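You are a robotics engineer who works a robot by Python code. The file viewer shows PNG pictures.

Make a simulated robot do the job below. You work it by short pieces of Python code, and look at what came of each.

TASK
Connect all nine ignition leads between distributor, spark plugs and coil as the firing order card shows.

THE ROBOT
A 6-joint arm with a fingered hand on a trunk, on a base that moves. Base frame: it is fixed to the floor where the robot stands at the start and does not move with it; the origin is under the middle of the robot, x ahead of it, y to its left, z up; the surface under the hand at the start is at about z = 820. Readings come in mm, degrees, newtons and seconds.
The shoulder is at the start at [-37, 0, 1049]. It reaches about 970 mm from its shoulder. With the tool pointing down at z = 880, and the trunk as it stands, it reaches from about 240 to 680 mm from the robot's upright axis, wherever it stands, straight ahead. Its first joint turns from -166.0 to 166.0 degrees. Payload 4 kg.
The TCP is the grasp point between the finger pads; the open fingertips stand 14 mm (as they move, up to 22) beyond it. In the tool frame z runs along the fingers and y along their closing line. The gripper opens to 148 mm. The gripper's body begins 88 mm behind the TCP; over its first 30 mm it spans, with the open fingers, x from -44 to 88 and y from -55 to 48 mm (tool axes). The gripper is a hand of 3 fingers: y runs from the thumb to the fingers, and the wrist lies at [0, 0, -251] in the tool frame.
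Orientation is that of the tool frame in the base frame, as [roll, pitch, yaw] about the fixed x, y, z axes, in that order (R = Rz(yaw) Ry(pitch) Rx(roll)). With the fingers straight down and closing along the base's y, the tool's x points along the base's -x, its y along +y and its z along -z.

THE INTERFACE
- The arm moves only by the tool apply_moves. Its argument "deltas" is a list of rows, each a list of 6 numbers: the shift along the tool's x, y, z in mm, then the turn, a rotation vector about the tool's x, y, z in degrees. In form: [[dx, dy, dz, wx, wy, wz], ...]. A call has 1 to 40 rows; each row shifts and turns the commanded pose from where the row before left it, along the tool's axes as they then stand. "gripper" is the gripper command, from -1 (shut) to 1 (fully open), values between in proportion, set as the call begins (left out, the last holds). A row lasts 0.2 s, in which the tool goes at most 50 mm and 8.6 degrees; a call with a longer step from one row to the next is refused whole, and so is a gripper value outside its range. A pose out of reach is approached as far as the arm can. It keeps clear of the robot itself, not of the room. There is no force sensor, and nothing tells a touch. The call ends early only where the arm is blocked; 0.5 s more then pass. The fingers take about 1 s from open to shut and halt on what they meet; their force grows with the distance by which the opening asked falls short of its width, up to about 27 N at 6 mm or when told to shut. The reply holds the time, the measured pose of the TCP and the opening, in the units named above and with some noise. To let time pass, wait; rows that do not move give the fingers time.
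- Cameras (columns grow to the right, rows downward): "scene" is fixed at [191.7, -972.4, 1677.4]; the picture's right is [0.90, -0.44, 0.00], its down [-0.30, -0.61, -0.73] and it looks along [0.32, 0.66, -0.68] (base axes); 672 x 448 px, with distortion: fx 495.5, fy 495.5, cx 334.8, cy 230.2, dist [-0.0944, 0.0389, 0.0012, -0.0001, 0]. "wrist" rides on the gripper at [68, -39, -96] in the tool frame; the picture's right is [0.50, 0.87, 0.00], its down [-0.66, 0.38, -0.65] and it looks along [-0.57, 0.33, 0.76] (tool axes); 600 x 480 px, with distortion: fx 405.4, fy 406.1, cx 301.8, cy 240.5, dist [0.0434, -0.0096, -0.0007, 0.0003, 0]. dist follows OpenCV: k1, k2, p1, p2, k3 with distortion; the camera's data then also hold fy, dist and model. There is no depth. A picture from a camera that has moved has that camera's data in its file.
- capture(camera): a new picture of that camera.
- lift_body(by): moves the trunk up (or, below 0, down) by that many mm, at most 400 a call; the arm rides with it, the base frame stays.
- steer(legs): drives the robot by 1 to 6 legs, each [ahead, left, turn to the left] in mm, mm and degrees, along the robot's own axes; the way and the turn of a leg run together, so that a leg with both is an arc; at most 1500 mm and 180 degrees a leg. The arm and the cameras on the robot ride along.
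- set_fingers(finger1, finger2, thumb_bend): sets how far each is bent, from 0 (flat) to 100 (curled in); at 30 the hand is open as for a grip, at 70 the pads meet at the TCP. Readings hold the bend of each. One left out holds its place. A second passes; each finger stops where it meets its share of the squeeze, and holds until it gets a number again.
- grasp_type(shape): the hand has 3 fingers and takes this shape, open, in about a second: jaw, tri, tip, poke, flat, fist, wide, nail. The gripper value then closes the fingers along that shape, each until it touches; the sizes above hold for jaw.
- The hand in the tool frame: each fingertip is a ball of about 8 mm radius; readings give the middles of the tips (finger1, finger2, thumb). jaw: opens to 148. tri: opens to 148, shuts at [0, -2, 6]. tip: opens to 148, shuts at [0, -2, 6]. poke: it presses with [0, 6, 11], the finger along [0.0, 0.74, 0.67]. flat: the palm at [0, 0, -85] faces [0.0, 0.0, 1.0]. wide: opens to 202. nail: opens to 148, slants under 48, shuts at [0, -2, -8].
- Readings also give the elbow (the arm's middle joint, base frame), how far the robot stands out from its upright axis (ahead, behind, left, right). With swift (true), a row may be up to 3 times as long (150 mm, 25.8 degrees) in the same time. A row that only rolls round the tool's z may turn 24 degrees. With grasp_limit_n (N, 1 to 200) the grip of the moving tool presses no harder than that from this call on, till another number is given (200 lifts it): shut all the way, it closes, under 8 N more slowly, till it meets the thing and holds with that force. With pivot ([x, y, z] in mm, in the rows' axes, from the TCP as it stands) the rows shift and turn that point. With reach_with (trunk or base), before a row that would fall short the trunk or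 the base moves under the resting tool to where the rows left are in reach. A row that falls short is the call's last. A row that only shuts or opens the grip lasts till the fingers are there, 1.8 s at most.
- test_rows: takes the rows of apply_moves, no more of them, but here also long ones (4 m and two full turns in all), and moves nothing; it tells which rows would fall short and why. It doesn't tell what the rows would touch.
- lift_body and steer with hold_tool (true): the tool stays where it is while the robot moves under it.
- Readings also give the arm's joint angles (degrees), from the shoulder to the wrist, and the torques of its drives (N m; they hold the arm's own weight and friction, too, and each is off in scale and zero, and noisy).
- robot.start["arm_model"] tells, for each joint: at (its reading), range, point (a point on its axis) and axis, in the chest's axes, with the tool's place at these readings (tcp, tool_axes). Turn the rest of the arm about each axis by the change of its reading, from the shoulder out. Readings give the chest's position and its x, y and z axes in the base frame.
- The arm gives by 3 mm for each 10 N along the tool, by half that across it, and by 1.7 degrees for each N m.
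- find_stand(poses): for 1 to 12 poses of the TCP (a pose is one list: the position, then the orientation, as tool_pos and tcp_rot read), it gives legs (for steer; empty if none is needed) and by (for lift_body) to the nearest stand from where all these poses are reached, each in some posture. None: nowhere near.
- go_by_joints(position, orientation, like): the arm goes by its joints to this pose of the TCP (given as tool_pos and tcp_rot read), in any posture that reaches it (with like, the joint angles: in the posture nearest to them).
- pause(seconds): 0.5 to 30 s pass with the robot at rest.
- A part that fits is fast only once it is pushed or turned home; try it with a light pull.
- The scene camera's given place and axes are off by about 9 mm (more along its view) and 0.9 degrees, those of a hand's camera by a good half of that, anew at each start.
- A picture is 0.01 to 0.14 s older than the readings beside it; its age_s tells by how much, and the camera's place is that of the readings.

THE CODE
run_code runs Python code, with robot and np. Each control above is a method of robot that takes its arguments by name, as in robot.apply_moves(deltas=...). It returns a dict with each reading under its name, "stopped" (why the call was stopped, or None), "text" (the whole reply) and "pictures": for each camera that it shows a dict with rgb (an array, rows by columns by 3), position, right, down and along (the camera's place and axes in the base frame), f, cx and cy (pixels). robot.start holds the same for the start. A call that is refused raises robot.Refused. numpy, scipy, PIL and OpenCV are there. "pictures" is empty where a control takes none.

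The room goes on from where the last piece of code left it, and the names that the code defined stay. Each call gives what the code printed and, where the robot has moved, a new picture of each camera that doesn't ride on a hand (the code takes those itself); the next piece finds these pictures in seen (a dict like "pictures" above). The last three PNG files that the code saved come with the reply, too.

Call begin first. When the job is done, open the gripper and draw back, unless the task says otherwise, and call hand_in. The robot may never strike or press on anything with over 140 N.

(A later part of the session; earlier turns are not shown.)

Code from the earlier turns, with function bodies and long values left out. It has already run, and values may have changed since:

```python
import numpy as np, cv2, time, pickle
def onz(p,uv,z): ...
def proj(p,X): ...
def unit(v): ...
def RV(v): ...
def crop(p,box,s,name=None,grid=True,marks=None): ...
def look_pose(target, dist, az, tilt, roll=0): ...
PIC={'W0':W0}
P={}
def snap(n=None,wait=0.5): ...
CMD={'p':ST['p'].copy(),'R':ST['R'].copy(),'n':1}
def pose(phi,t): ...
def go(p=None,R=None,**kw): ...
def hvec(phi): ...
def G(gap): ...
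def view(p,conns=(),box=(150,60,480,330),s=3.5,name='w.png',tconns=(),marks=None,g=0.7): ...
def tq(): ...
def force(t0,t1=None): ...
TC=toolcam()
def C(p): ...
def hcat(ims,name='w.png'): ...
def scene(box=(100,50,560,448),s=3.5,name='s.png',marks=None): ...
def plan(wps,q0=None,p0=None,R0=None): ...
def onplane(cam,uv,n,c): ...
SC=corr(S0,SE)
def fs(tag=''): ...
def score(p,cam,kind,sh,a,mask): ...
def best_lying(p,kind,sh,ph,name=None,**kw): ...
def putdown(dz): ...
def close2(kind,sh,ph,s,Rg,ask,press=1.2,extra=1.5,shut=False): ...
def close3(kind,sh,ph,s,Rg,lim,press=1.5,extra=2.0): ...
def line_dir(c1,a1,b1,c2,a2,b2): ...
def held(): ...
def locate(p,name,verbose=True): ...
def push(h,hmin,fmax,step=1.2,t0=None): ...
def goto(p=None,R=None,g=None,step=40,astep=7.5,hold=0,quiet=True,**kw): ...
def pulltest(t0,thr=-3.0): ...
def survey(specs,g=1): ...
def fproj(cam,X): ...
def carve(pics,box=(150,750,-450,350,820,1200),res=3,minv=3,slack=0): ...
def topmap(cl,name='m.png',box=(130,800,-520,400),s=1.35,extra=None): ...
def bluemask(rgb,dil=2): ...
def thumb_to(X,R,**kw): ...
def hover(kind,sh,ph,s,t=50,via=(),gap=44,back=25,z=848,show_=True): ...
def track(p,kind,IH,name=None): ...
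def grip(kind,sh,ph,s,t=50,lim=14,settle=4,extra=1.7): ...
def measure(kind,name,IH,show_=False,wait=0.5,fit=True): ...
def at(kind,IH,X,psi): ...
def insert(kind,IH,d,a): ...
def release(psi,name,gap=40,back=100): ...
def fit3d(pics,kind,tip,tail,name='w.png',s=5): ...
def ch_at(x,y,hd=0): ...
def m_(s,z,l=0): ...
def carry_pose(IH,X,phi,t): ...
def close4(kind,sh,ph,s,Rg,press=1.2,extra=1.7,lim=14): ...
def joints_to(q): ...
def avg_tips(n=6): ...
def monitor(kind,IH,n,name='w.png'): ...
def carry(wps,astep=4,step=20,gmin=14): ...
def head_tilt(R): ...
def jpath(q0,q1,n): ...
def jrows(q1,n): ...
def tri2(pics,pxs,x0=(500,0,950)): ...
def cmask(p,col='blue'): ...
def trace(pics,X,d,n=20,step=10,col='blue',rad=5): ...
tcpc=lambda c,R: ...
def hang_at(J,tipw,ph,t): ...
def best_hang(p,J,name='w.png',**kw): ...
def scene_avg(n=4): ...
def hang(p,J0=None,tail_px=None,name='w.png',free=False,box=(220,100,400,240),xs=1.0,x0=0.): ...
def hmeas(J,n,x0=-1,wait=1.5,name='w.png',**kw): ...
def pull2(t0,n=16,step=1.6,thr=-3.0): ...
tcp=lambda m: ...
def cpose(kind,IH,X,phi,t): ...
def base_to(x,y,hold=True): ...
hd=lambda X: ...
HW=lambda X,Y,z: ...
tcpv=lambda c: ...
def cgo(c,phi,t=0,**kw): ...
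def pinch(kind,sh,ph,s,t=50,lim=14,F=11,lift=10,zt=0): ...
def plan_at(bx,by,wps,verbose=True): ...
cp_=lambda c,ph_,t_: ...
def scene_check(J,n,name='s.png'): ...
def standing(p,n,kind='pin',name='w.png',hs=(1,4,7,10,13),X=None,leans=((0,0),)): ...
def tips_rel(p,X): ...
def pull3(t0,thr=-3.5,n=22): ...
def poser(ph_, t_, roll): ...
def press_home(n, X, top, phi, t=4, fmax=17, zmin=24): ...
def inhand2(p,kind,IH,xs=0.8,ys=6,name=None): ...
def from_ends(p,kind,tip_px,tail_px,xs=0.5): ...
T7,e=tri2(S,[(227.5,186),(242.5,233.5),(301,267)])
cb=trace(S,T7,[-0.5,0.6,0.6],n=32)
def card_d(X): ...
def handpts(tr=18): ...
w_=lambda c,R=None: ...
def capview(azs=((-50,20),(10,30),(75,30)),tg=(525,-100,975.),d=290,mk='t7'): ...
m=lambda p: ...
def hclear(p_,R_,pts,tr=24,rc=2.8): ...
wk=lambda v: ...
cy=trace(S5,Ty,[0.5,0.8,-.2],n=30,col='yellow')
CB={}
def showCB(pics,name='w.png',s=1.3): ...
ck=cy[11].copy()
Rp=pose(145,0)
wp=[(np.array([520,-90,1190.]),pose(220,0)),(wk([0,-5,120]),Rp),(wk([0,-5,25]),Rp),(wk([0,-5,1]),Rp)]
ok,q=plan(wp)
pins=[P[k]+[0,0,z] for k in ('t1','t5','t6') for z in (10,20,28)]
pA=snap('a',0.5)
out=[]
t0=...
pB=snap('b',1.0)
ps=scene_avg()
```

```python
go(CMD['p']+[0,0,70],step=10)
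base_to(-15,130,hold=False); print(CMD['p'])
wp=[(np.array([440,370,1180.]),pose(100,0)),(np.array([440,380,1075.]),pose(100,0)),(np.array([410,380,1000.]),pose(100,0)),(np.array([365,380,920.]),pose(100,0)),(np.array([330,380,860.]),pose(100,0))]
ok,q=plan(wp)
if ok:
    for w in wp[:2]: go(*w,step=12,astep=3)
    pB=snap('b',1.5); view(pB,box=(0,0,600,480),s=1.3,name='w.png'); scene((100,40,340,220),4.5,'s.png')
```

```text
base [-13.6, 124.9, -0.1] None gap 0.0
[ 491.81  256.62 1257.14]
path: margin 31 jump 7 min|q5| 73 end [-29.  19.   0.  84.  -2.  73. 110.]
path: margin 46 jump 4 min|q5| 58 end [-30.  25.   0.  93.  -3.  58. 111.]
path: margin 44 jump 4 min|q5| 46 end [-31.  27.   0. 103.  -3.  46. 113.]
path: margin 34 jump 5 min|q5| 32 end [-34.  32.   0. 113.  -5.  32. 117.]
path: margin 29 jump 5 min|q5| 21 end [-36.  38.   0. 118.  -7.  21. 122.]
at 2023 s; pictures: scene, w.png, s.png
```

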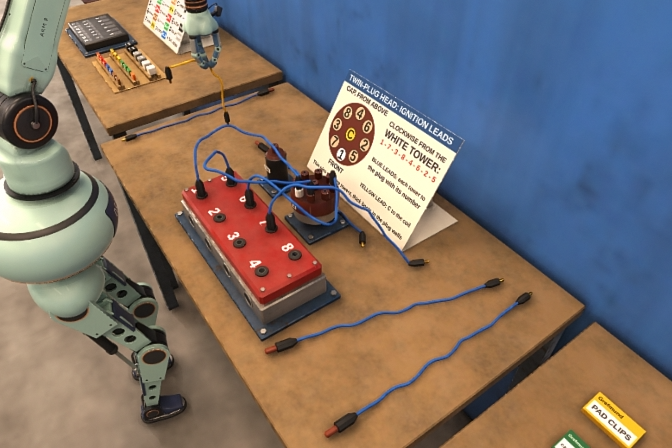

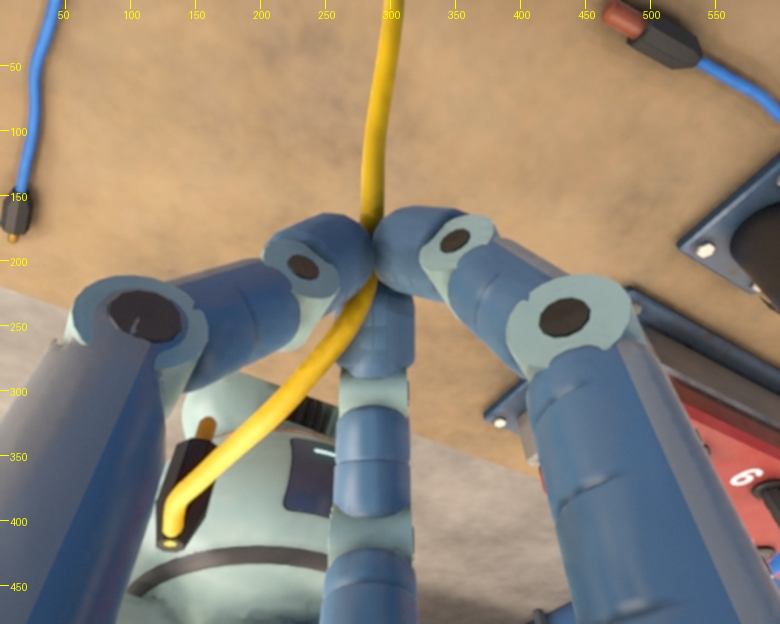

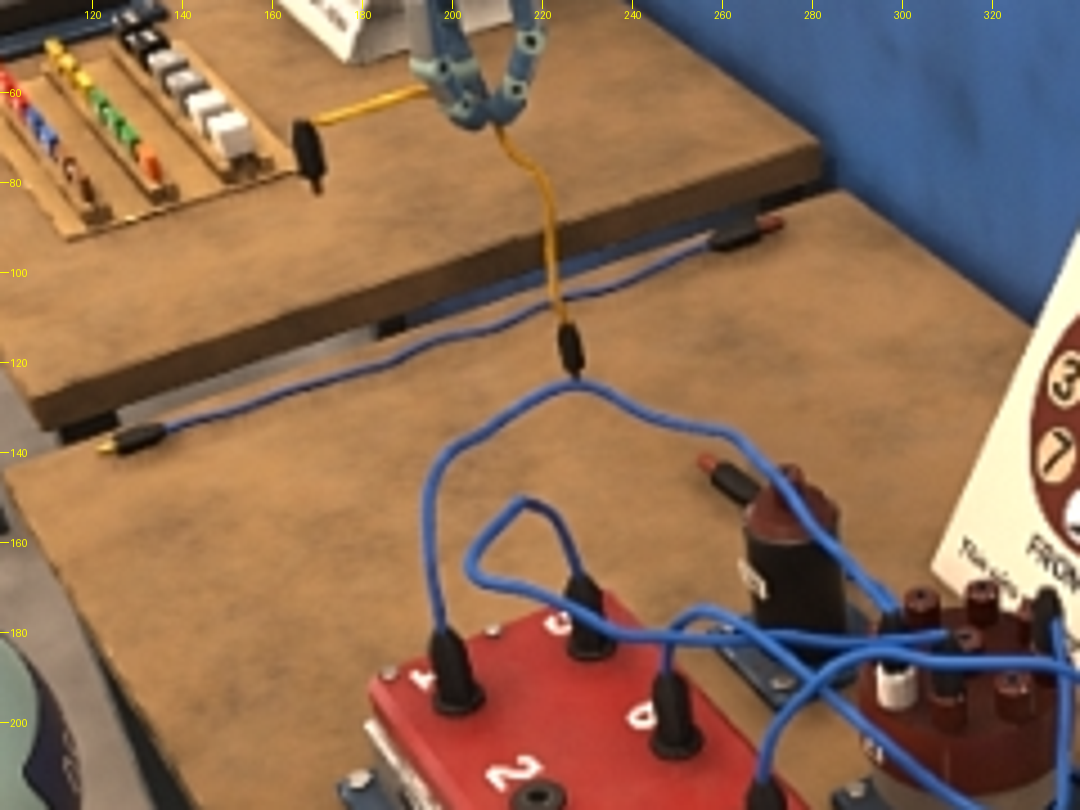

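```python
print(onz(SC,(227,123),820))
wp=[(np.array(x,float),pose(100,0)) for x in ([400,380,1030],[350,378,975],[305,375,905],[300,375,885])]
ok,q=plan(wp)
for w in wp: go(*w,step=8)
pB=snap('b',0.5); I1=view(pB,box=(0,0,600,480),s=1.3,name=None)
go([335,378,845],step=5); pB=snap('b',0.5); I2=view(pB,box=(0,0,600,480),s=1.3,name=None); hcat([I1,I2],'w.png'); scene((100,40,340,220),4.5,'s.png')
```

```text
[485.76 451.66 820.  ]
path: margin 43 jump 6 min|q5| 49 end [-32.  24.   0. 104.  -3.  49. 113.]
path: margin 32 jump 6 min|q5| 37 end [-35.  24.   0. 115.  -4.  37. 118.]
path: margin 24 jump 5 min|q5| 24 end [-37.  29.   0. 123.  -7.  24. 123.]
path: margin 23 jump 2 min|q5| 21 end [-38.  32.   0. 124.  -8.  21. 125.]
at 2035 s; pictures: scene, w.png, s.png
```

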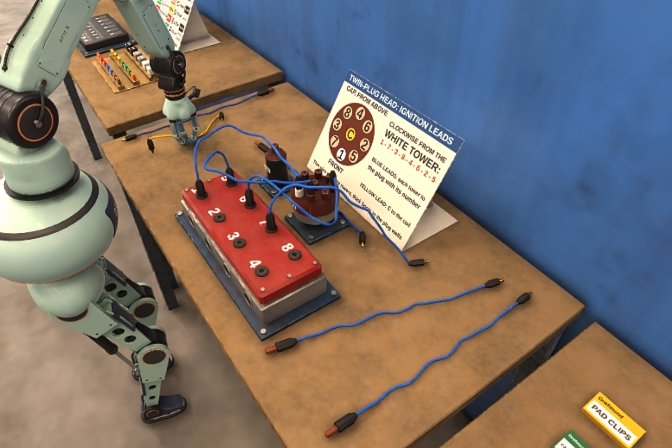

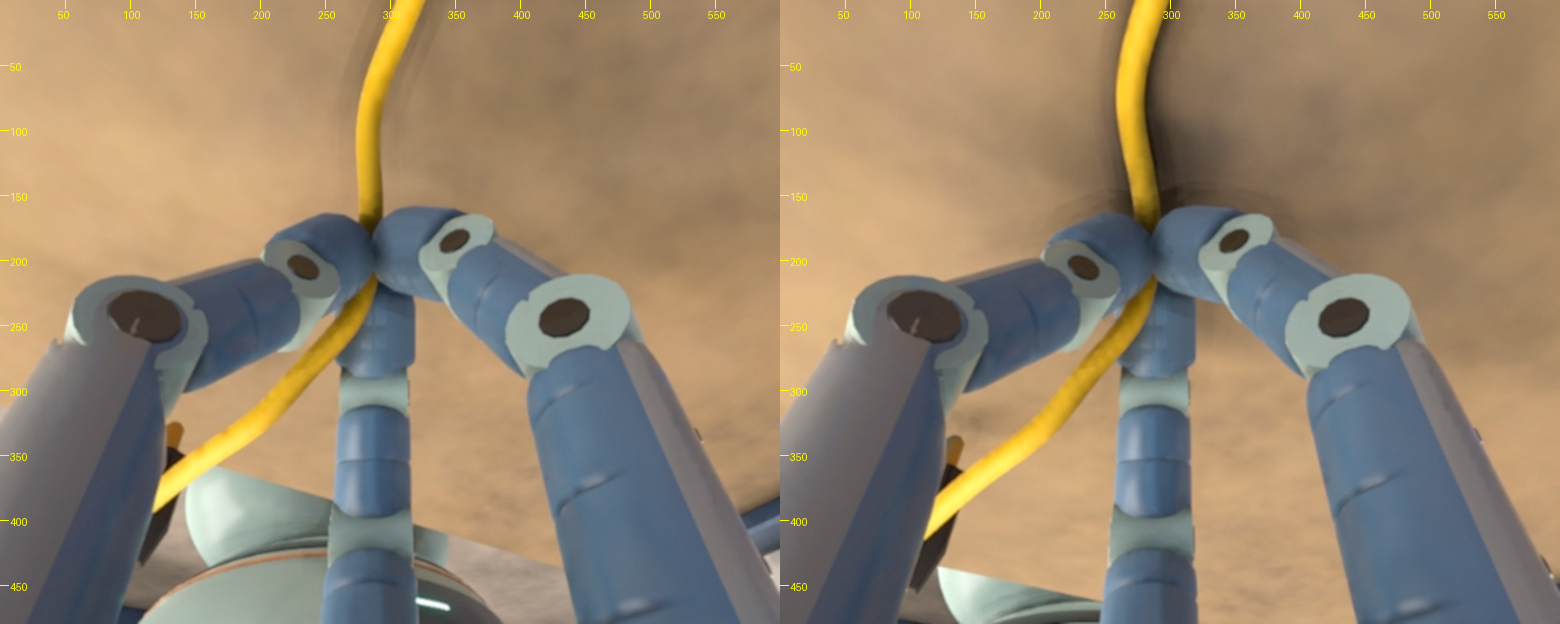

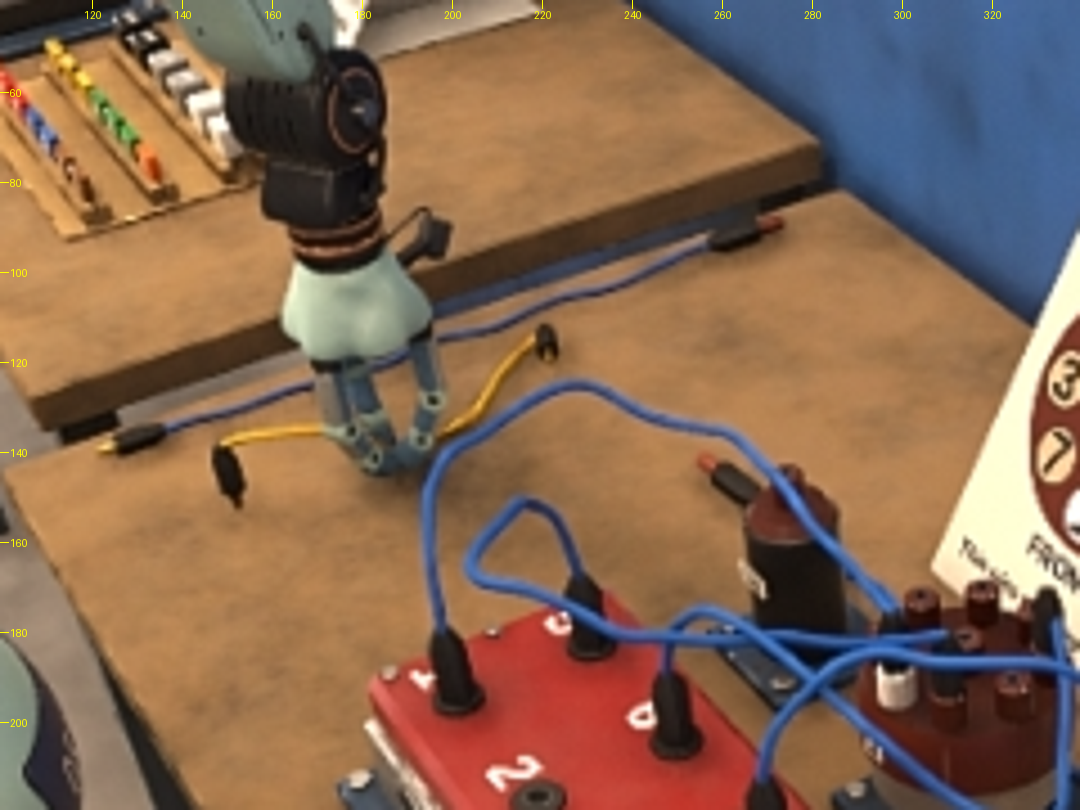

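```python
R1=RV([0,-8,0])@CMD['R']; R2=RV([0,-24,0])@CMD['R']
print(plan([(np.array([337,378,845.]),R1),(np.array([372,380,846.]),R2)])[0])
go([337,378,845],R1,step=4,astep=2); go([372,380,846],R2,step=4,astep=2); pB=snap('b',0.5); I1=view(pB,box=(0,0,600,480),s=1.3,name=None)
goto(g=G(40),hold=4,grasp_limit_n=200); goto(CMD['p']+[0,0,40],step=8); goto(CMD['p']+[0,0,80],step=15); pB=snap('b',0.5); I2=view(pB,box=(0,0,600,480),s=1.3,name=None); hcat([I1,I2],'w.png'); scene((100,40,340,220),4.5,'s.png')
```

```text
path: margin 16 jump 21 min|q5| 12 end [-37.  39.   0. 122. -40.  12. 156.]
path: margin -61 jump 34 min|q5| 11 end [ -40.   40.    0.  126. -115.   20.  233.]
False
path: margin -61 jump 34 min|q5| 11 end [ -40.   40.    0.  126. -115.   20.  233.]
Traceback (most recent call last):
  File "code274", line 3, in <module>
    go([337,378,845],R1,step=4,astep=2); go([372,380,846],R2,step=4,astep=2); pB=snap('b',0.5); I1=view(pB,box=(0,0,600,480),s=1.3,name=None)
                                         ~~^^^^^^^^^^^^^^^^^^^^^^^^^^^^^^^^^
  File "code15", line 14, in go
    if not ok: raise RuntimeError('path not ok')
               ^^^^^^^^^^^^^^^^^^^^^^^^^^^^^^^^^
RuntimeError: path not ok
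at 2036 s; pictures: scene
```

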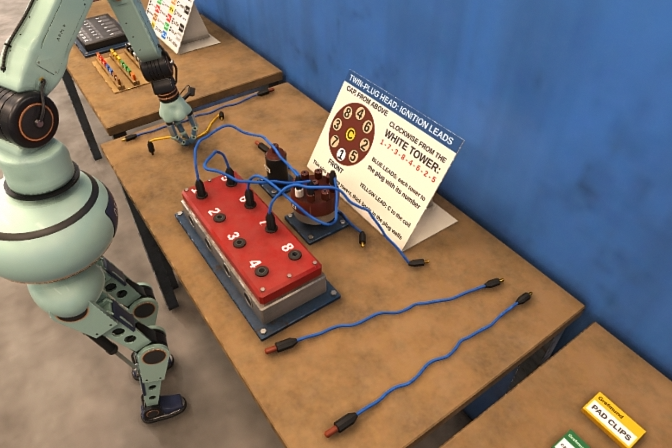

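```python
go([372,380,840],step=4); pB=snap('b',0.5); I1=view(pB,box=(0,0,600,480),s=1.3,name=None)
goto(g=G(40),hold=4,grasp_limit_n=200); goto(CMD['p']+[0,0,40],step=6); go(CMD['p']+[0,0,90],pose(100,0),step=10,astep=2); pB=snap('b',0.5); I2=view(pB,box=(0,0,600,480),s=1.3,name=None); hcat([I1,I2],'w.png'); scene((100,40,340,220),4.5,'s.png')
```

```text
at 2045 s; pictures: scene, w.png, s.png
```

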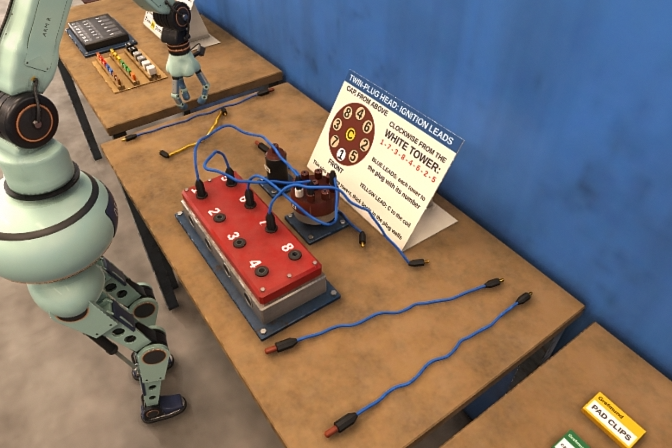

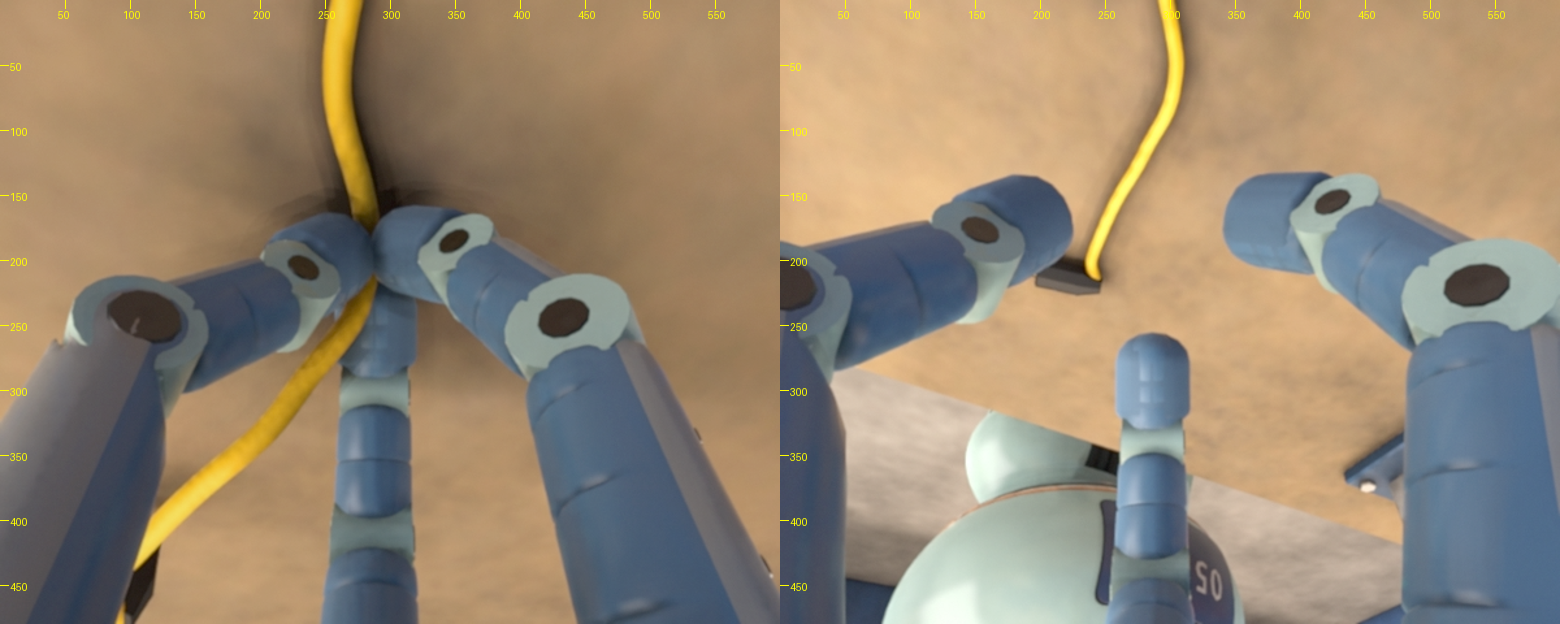

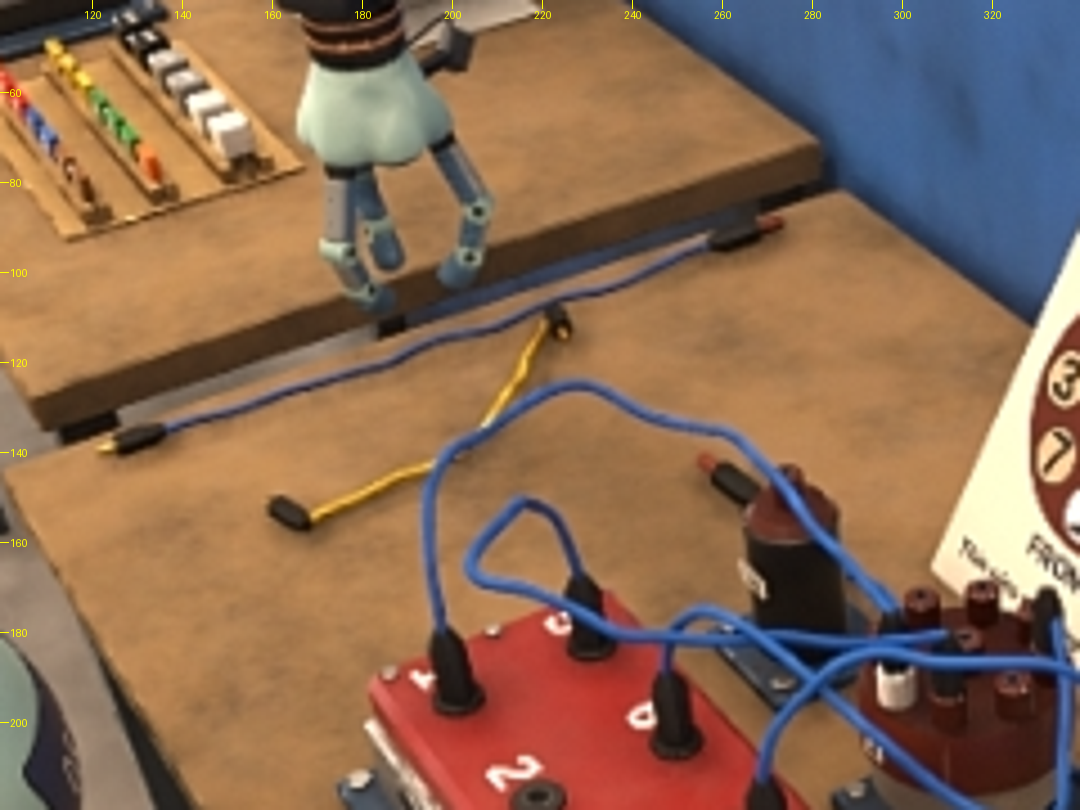

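```python
go([400,300,1220],pose(170,0),step=25,astep=7,g=1); go([440,170,1220],pose(270,0),step=25,astep=7)
base_to(-15,-150,hold=False); base_to(70,-400,hold=False); print(CMD['p'])
go([480,-200,1200],pose(290,0),step=25)
S4=capview(((-20,8),(20,42),(60,20)),tg=(510,-85,978),d=300)
c1=trace(S4,P['t1']+[0,2,35],[-0.1,1,-.1],n=7,rad=3.5); print((c1-P['t7']).round(1))
tg=np.array([640,-315,870.]); S=[]
for az,t_ in [(-30,30),(20,38),(70,42)]: go(*look_pose(tg,370,az,t_),astep=6,step=25); S.append(snap('sv',0.6))
cb2=trace(S,T7,[-0.4,0.5,0.76],n=10); print(cb2.round(1)); hcat([view(s_,box=(150,100,400,350),s=2,name=None,marks=[tuple(proj(C(s_),x)) for x in cb2]) for s_ in S],'w2.png')
```

```text
base [-14.9, -150.8, -0.0] None gap 147.5
base [67.7, -400.2, 0.3] None gap 147.5
[ 523.67 -356.52 1221.25]
[[ -7.6 -30.6  35. ]
 [ -8.1 -20.6  34. ]
 [ -8.3 -10.7  32.9]
 [ -8.2  -0.7  31.8]
 [ -9.2   9.3  31.8]
 [ -9.4  19.3  31.3]
 [-10.6  29.3  31.5]
 [-12.   39.2  31.4]]
[[ 684.4 -347.6  830.8]
 [ 680.  -343.5  838.9]
 [ 675.4 -338.9  846.5]
 [ 671.3 -333.9  854.1]
 [ 667.7 -327.7  861.3]
 [ 663.3 -321.6  868. ]
 [ 658.1 -318.1  876.3]
 [ 652.4 -313.7  883.3]
 [ 647.  -308.1  889.8]
 [ 642.9 -302.   896.7]
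 [ 639.  -298.1  905.5]]
at 2078 s; pictures: scene, w.png, w2.png
```

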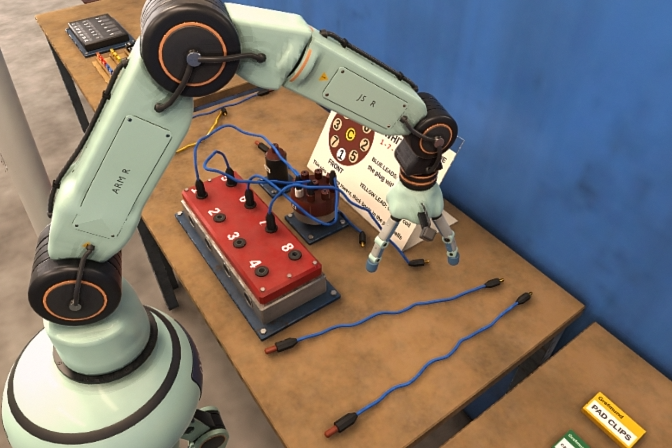

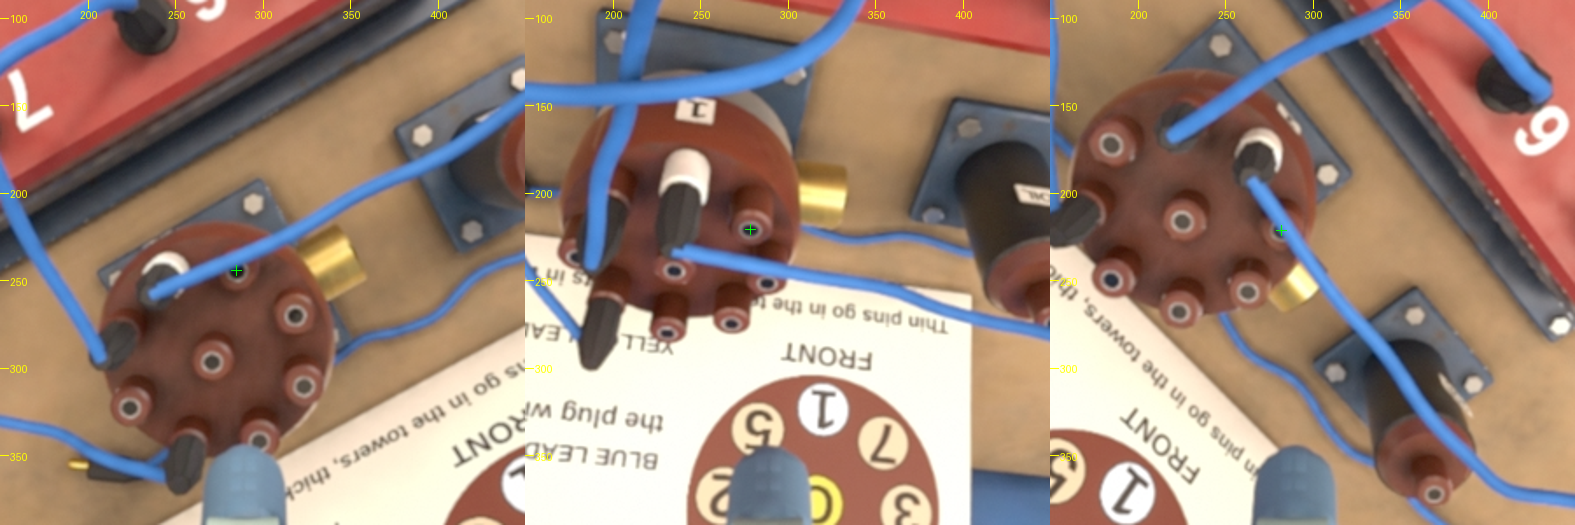

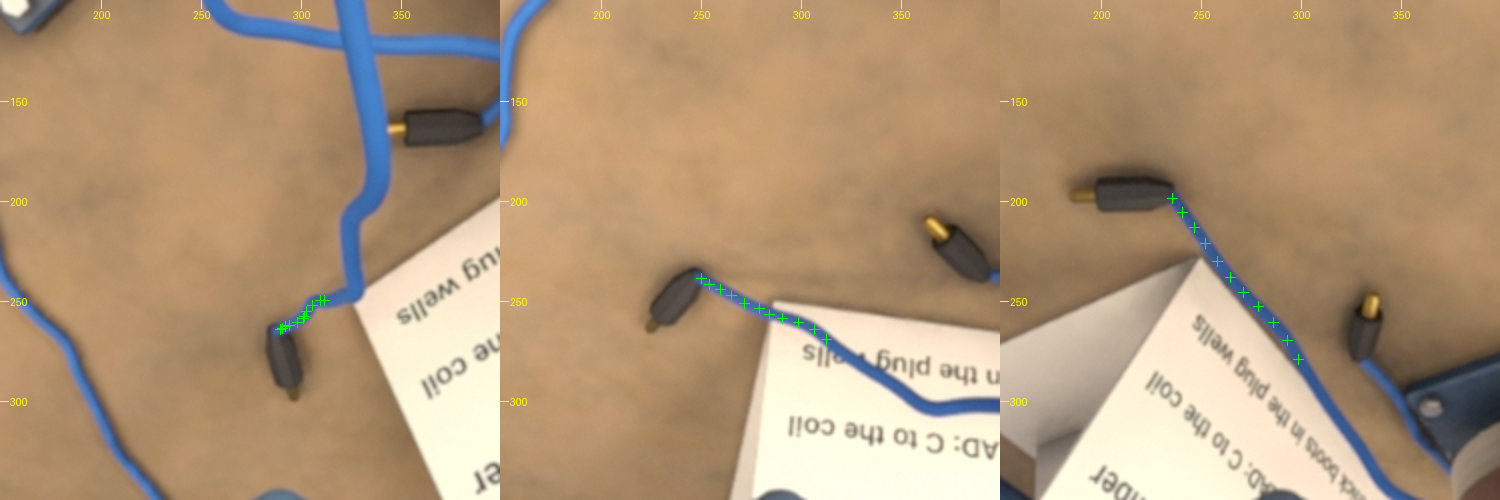

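```python
T7,e=tri2(S,[(287,264),(247,236),(235,196)]); print(T7,e)
u7=unit(cb2[1]-cb2[6]); c7=T7-u7*22; print(u7,c7)
Rg=pose(-42,3); print(Rg.T@u7)
wp=[(tcpc(c7-u7*40+[-10,-25,110],Rg),Rg),(tcpc(c7-u7*35+[0,0,30],Rg),Rg),(tcpc(c7-u7*25,Rg),Rg),(tcpc(c7,Rg),Rg)]
ok,q=plan(wp); print([round(min(card_d(a+b@x)-r for x,r in handpts(23))) for a,b in wp],[round(hclear(*w,cb,23)) for w in wp])
if ok:
    go(*wp[0],g=G(30),astep=6,step=20,grasp_limit_n=200); go(*wp[1],step=12); go(*wp[2],step=6); pA=snap('a',0.6)
    view(pA,box=(130,30,480,380),s=2.4,name='w.png',marks=[tuple(proj(C(pA),T7-u7*k)) for k in range(0,80,10)]); fs()
```

```text
[ 683.49 -350.69  829.69] 0.7
[ 0.44 -0.51 -0.74] [ 673.89 -339.55  846.05]
[ 0.08 -0.62  0.78]
path: margin 34 jump 3 min|q5| 52 end [  -7.   38.    0.   84.   -4.   52. -129.]
path: margin 44 jump 3 min|q5| 45 end [  -9.   47.    0.   82.   -4.   45. -126.]
path: margin 45 jump 2 min|q5| 42 end [  -8.   52.    0.   80.   -4.   42. -127.]
path: margin 44 jump 2 min|q5| 42 end [  -7.   55.    0.   77.   -4.   42. -128.]
[104, 48, 27, 11] [53, 8, 5, 5]
 30.4 [62.0, 62.0, 62.0] [[19.6, 10.8, 5.8], [-20.2, 12.0, 5.9], [0.2, -23.4, 5.7]]
at 2085 s; pictures: scene, w.png
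```

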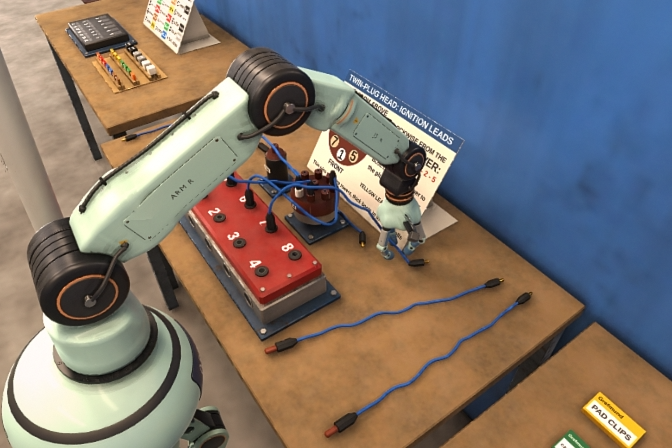

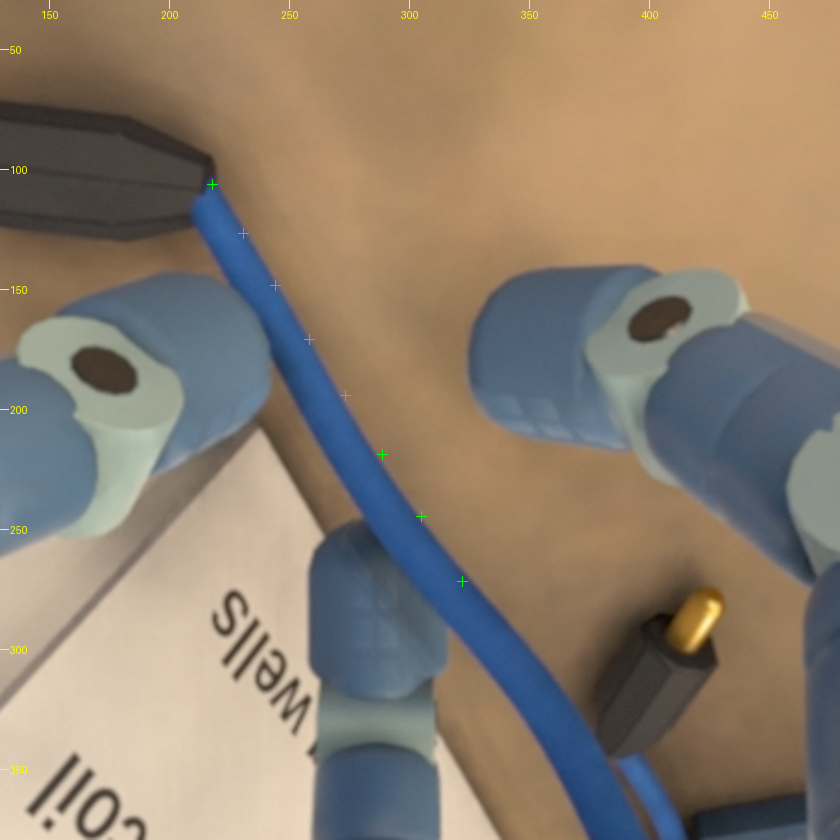

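```python
off=Rg@np.array([-2.5,-1,0])
goto(tcpc(c7-u7*12+off,Rg),g=G(22),step=4); goto(tcpc(c7+off,Rg),step=4,hold=1); pA=snap('a',0.5); fs()
goto(g=-1,hold=5,grasp_limit_n=10); fs(); pB=snap('b',0.5)
goto(g=-1,hold=2,grasp_limit_n=18); goto(CMD['p']+[-10,3,30],step=4); goto(CMD['p']+[-10,3,25],step=5); pC=snap('b',1.0); fs()
hcat([view(x,box=(160,60,420,340),s=2,name=None) for x in (pA,pB,pC)],'w.png')
```

```text
23.3 [64.0, 64.0, 64.0] [[16.7, 8.6, 5.9], [-16.4, 8.2, 6.1], [0.3, -19.5, 5.8]]
 0.2 [67.0, 69.0, 70.0] [[10.8, 4.8, 8.4], [-6.7, 3.6, 8.0], [-0.7, -6.3, 6.0]]
 0.2 [67.0, 70.0, 70.0] [[11.2, 4.0, 8.2], [-5.3, 2.9, 6.7], [0.4, -4.4, 5.7]]
at 2095 s; pictures: scene, w.png
```

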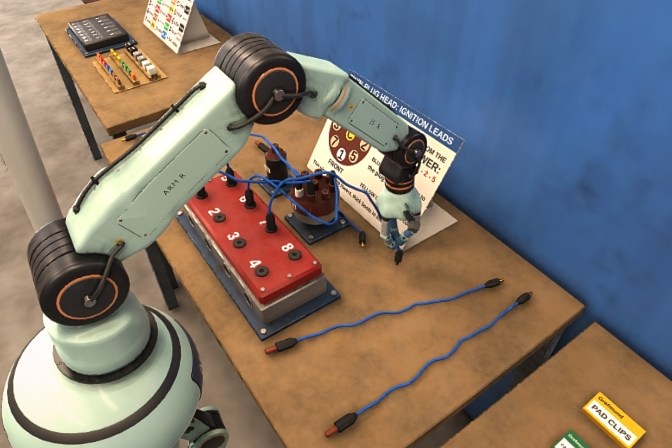

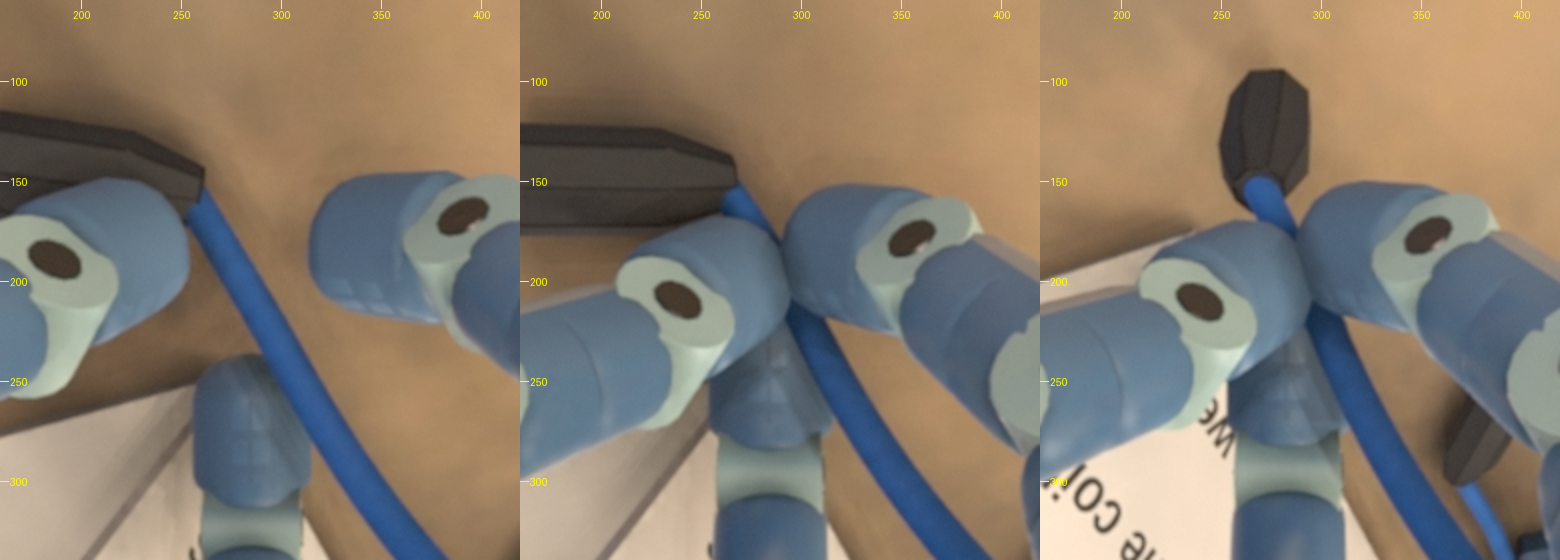

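```python
wp=[cp_([635,-305,990],-42,14),cp_([610,-230,1070],-42,22),cp_([585,-140,1085],-45,25)]
ok,q=plan(wp+[cp_([545,-75,1075],-50,25),cp_([505,-80,1020],-50,25)])
ims=[]
if ok:
    for w in wp:
        go(*w,step=8,astep=2); ims.append(crop(robot.capture(camera='scene')['pictures']['scene'],(190,70,450,290),2.2,None))
    hcat(ims,'s.png'); pC=snap('b',1.0); fs(); view(pC,box=(0,0,600,480),s=1.5,name='w.png')
```

```text
path: margin 50 jump 6 min|q5| 42 end [ -15.   34.    0.   93.  -19.   43. -110.]
path: margin 53 jump 4 min|q5| 45 end [-27.  27.   0.  93. -29.  52. -94.]
path: margin 54 jump 5 min|q5| 55 end [-38.  31.   0.  85. -32.  61. -82.]
path: margin 47 jump 4 min|q5| 63 end [-46.  35.   0.  80. -31.  68. -71.]
path: margin 51 jump 6 min|q5| 60 end [-48.  35.   0.  91. -33.  60. -63.]
 0.2 [68.0, 70.0, 70.0] [[9.8, 2.4, 8.3], [-5.3, 2.9, 6.7], [0.4, -4.4, 5.7]]
at 2107 s; pictures: scene, s.png, w.png
```

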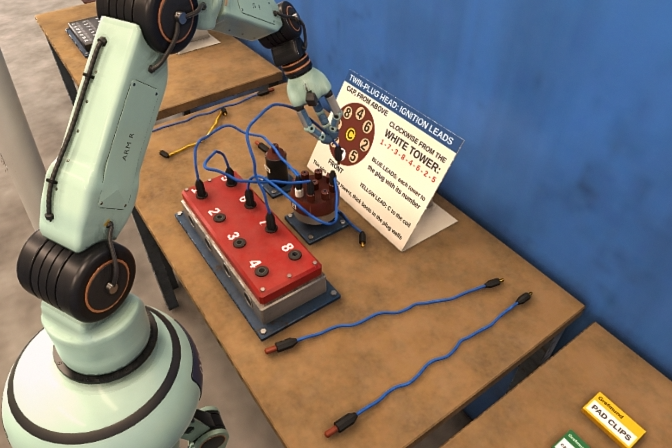

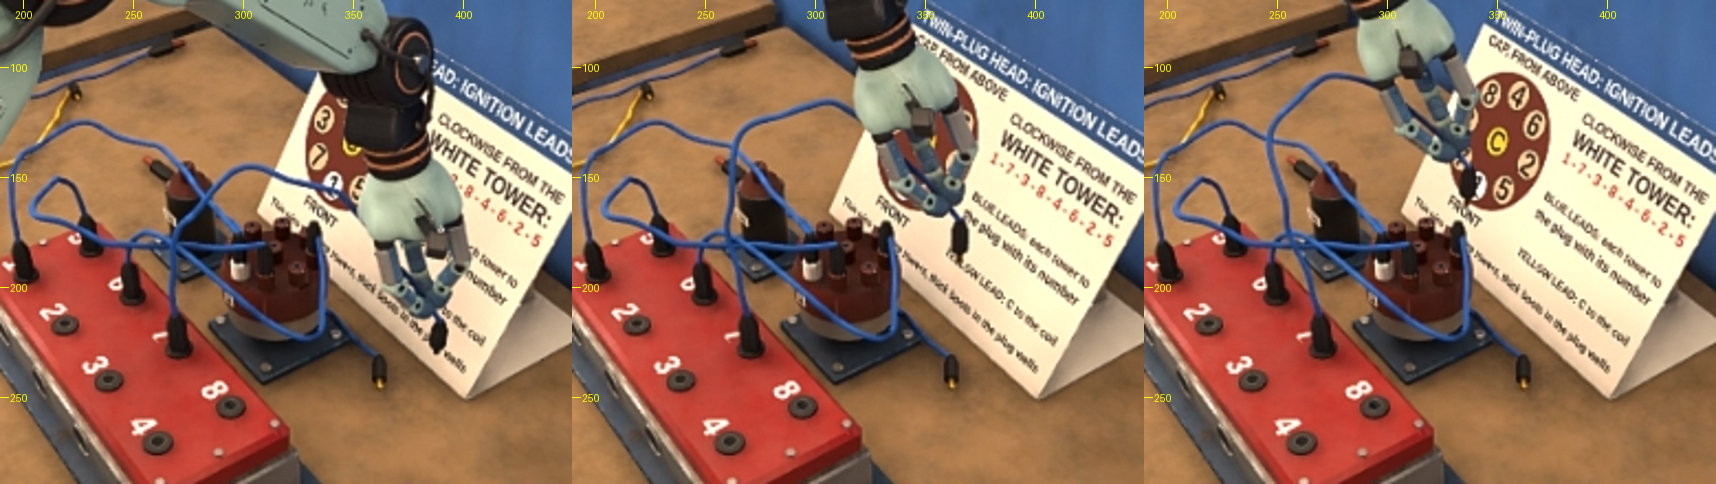

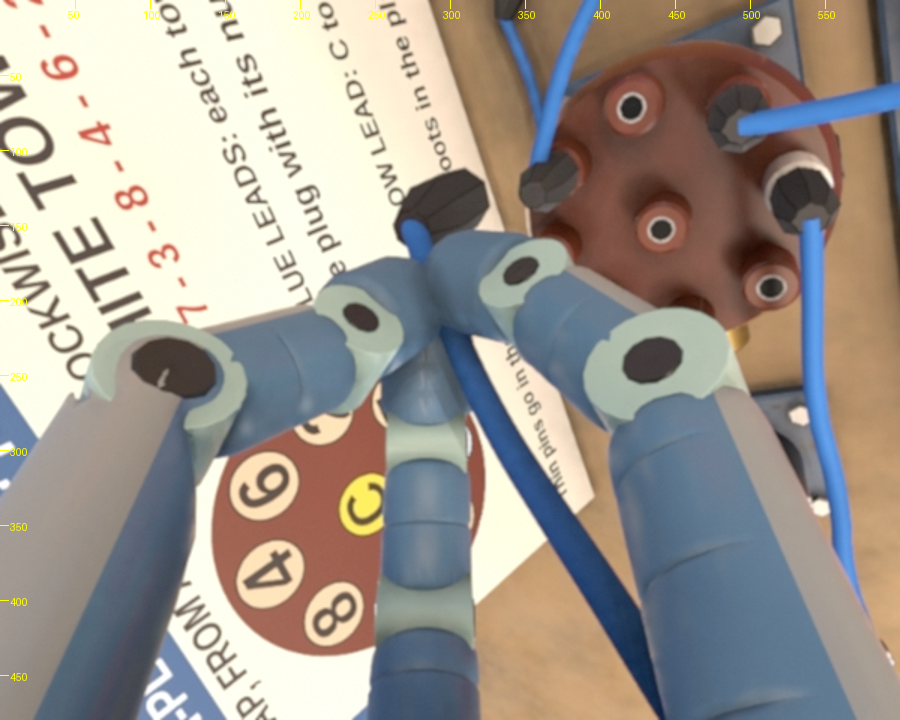

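```python
J=onplane(TC,(272,154),[1,0,0],0.5); print(J)
go(*hang_at(J,P['t7']+[25,5,60],-48,22),step=8,astep=2); go(*hang_at(J,P['t7']+[10,0,28],-48,18),step=6,astep=2)
J,d=hmeas(J,'t7',x0=1); view(PIC['hang'],box=(150,20,550,380),s=2.2,name='w2.png',marks=[tuple(proj(C(PIC['hang']),P[k])) for k in ('t7','t3','tC','t2','t8')]); scene_check(J,'t7')
```

```text
[ 0.5  -5.97 35.39]
hang J [ 1.12 -7.16 35.2 ] ang [ 0. -0.] res 0.25 n 90 score 56 tip world [524.64 -95.33 986.53]
rings [('t8', np.float64(4.33)), ('t4', np.float64(4.31)), ('tC', np.float64(4.31))] off [0.04 0.85 0.11] rms 0.15
tip-socket [10.06 -2.04 29.29]
at 2118 s; pictures: scene, w.png, w2.png, s.png
```

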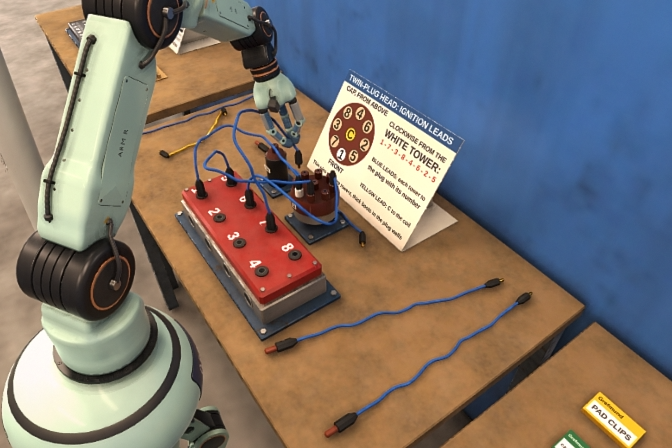

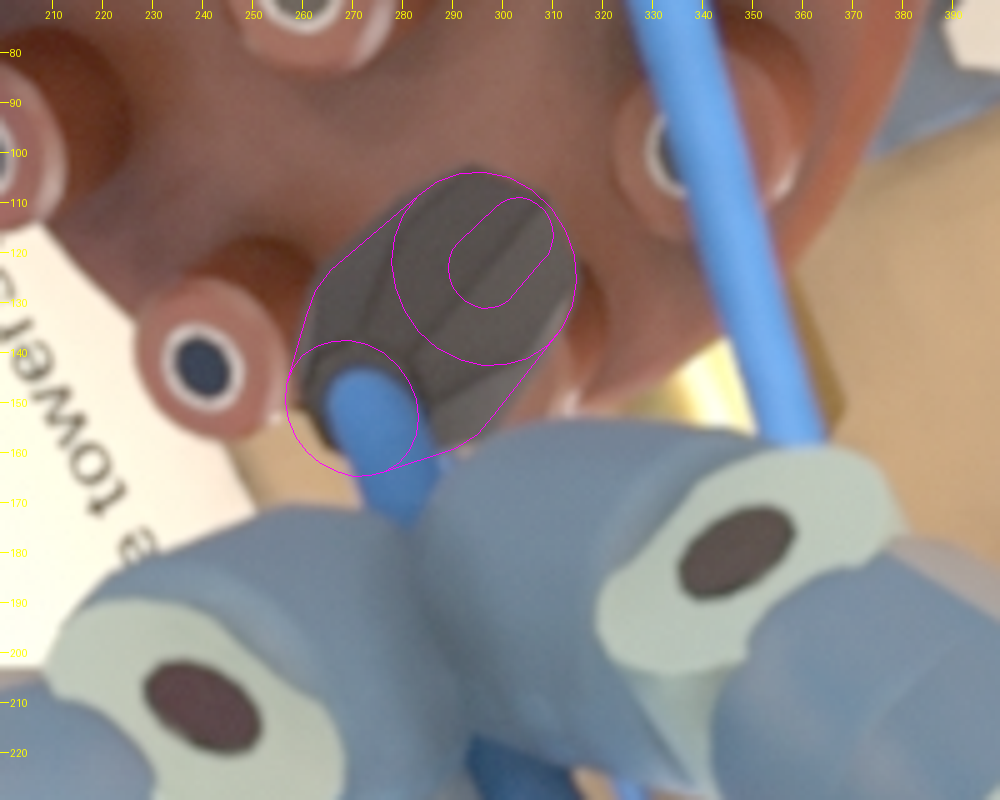

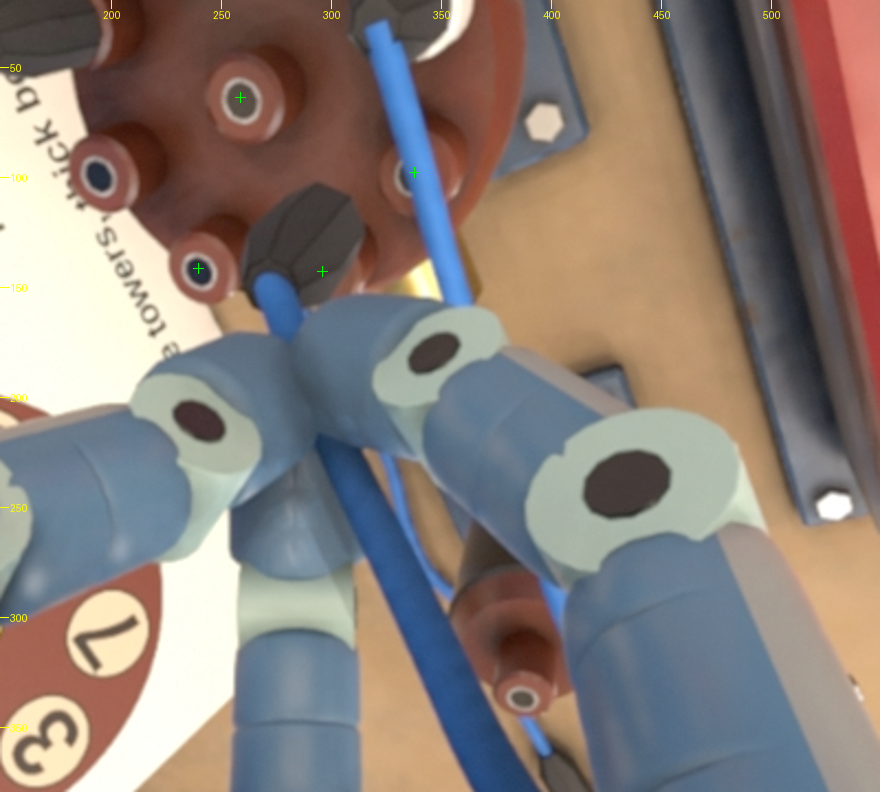

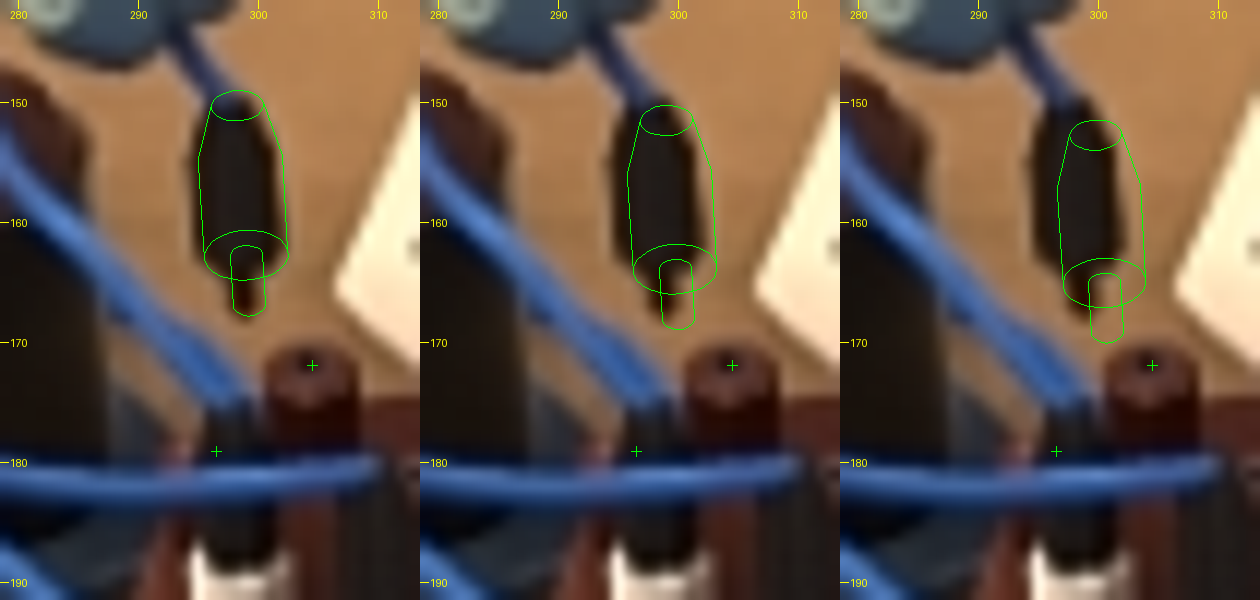

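```python
los=unit(J-TC['position']); J=J+los*2.4/los[0]; print(J)
def rolled(ph,t,r): return RV(hvec(ph)*r)@pose(ph,t)
for r_ in (15,-15): print(r_,(rolled(-48,18,r_)@TC['position']).round())
r_=15 if (rolled(-48,18,15)@TC['position'])[2]<(rolled(-48,18,-15)@TC['position'])[2] else -15
R7=rolled(-48,16,r_*1.1); hangR=lambda J,tipw,R:(np.array(tipw,float)+[0,0,48.6]-R@J,R)
w=hangR(J,P['t7']+[8,0,12],R7); print(plan([w])[0], hclear(*hangR(J,P['t7']+[0,0,-12],R7),[P[k]+[0,0,z] for k in ('t1','t5') for z in (20,30)],10,8))
go(*hangR(J,P['t7']+[10,0,28],R7),step=5,astep=2); go(*w,step=4)
J,d=hmeas(J,'t7',x0=3.5); view(PIC['hang'],box=(150,20,450,260),s=3,name='w2.png',marks=[tuple(proj(C(PIC['hang']),P[k])) for k in ('t7','t3','tC','t2','t8')]); scene_check(J,'t7')
```

```text
[ 3.52 -8.12 30.56]
15 [-67. -64.  80.]
-15 [-28. -29. 115.]
path: margin 40 jump 9 min|q5| 36 end [-44.  23.   0. 107. -35.  36. -60.]
True 27.799043075293852
hang J [ 3.63 -9.58 27.9 ] ang [-0.01 -0.01] res 0.16 n 93 score 74 tip world [521.46 -95.34 971.95]
rings [('t8', np.float64(4.33)), ('t4', np.float64(4.32))] off [-0.25  0.54  0.06] rms 0.17
tip-socket [ 7.18 -1.74 14.76]
at 2123 s; pictures: scene, w.png, w2.png, s.png
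```

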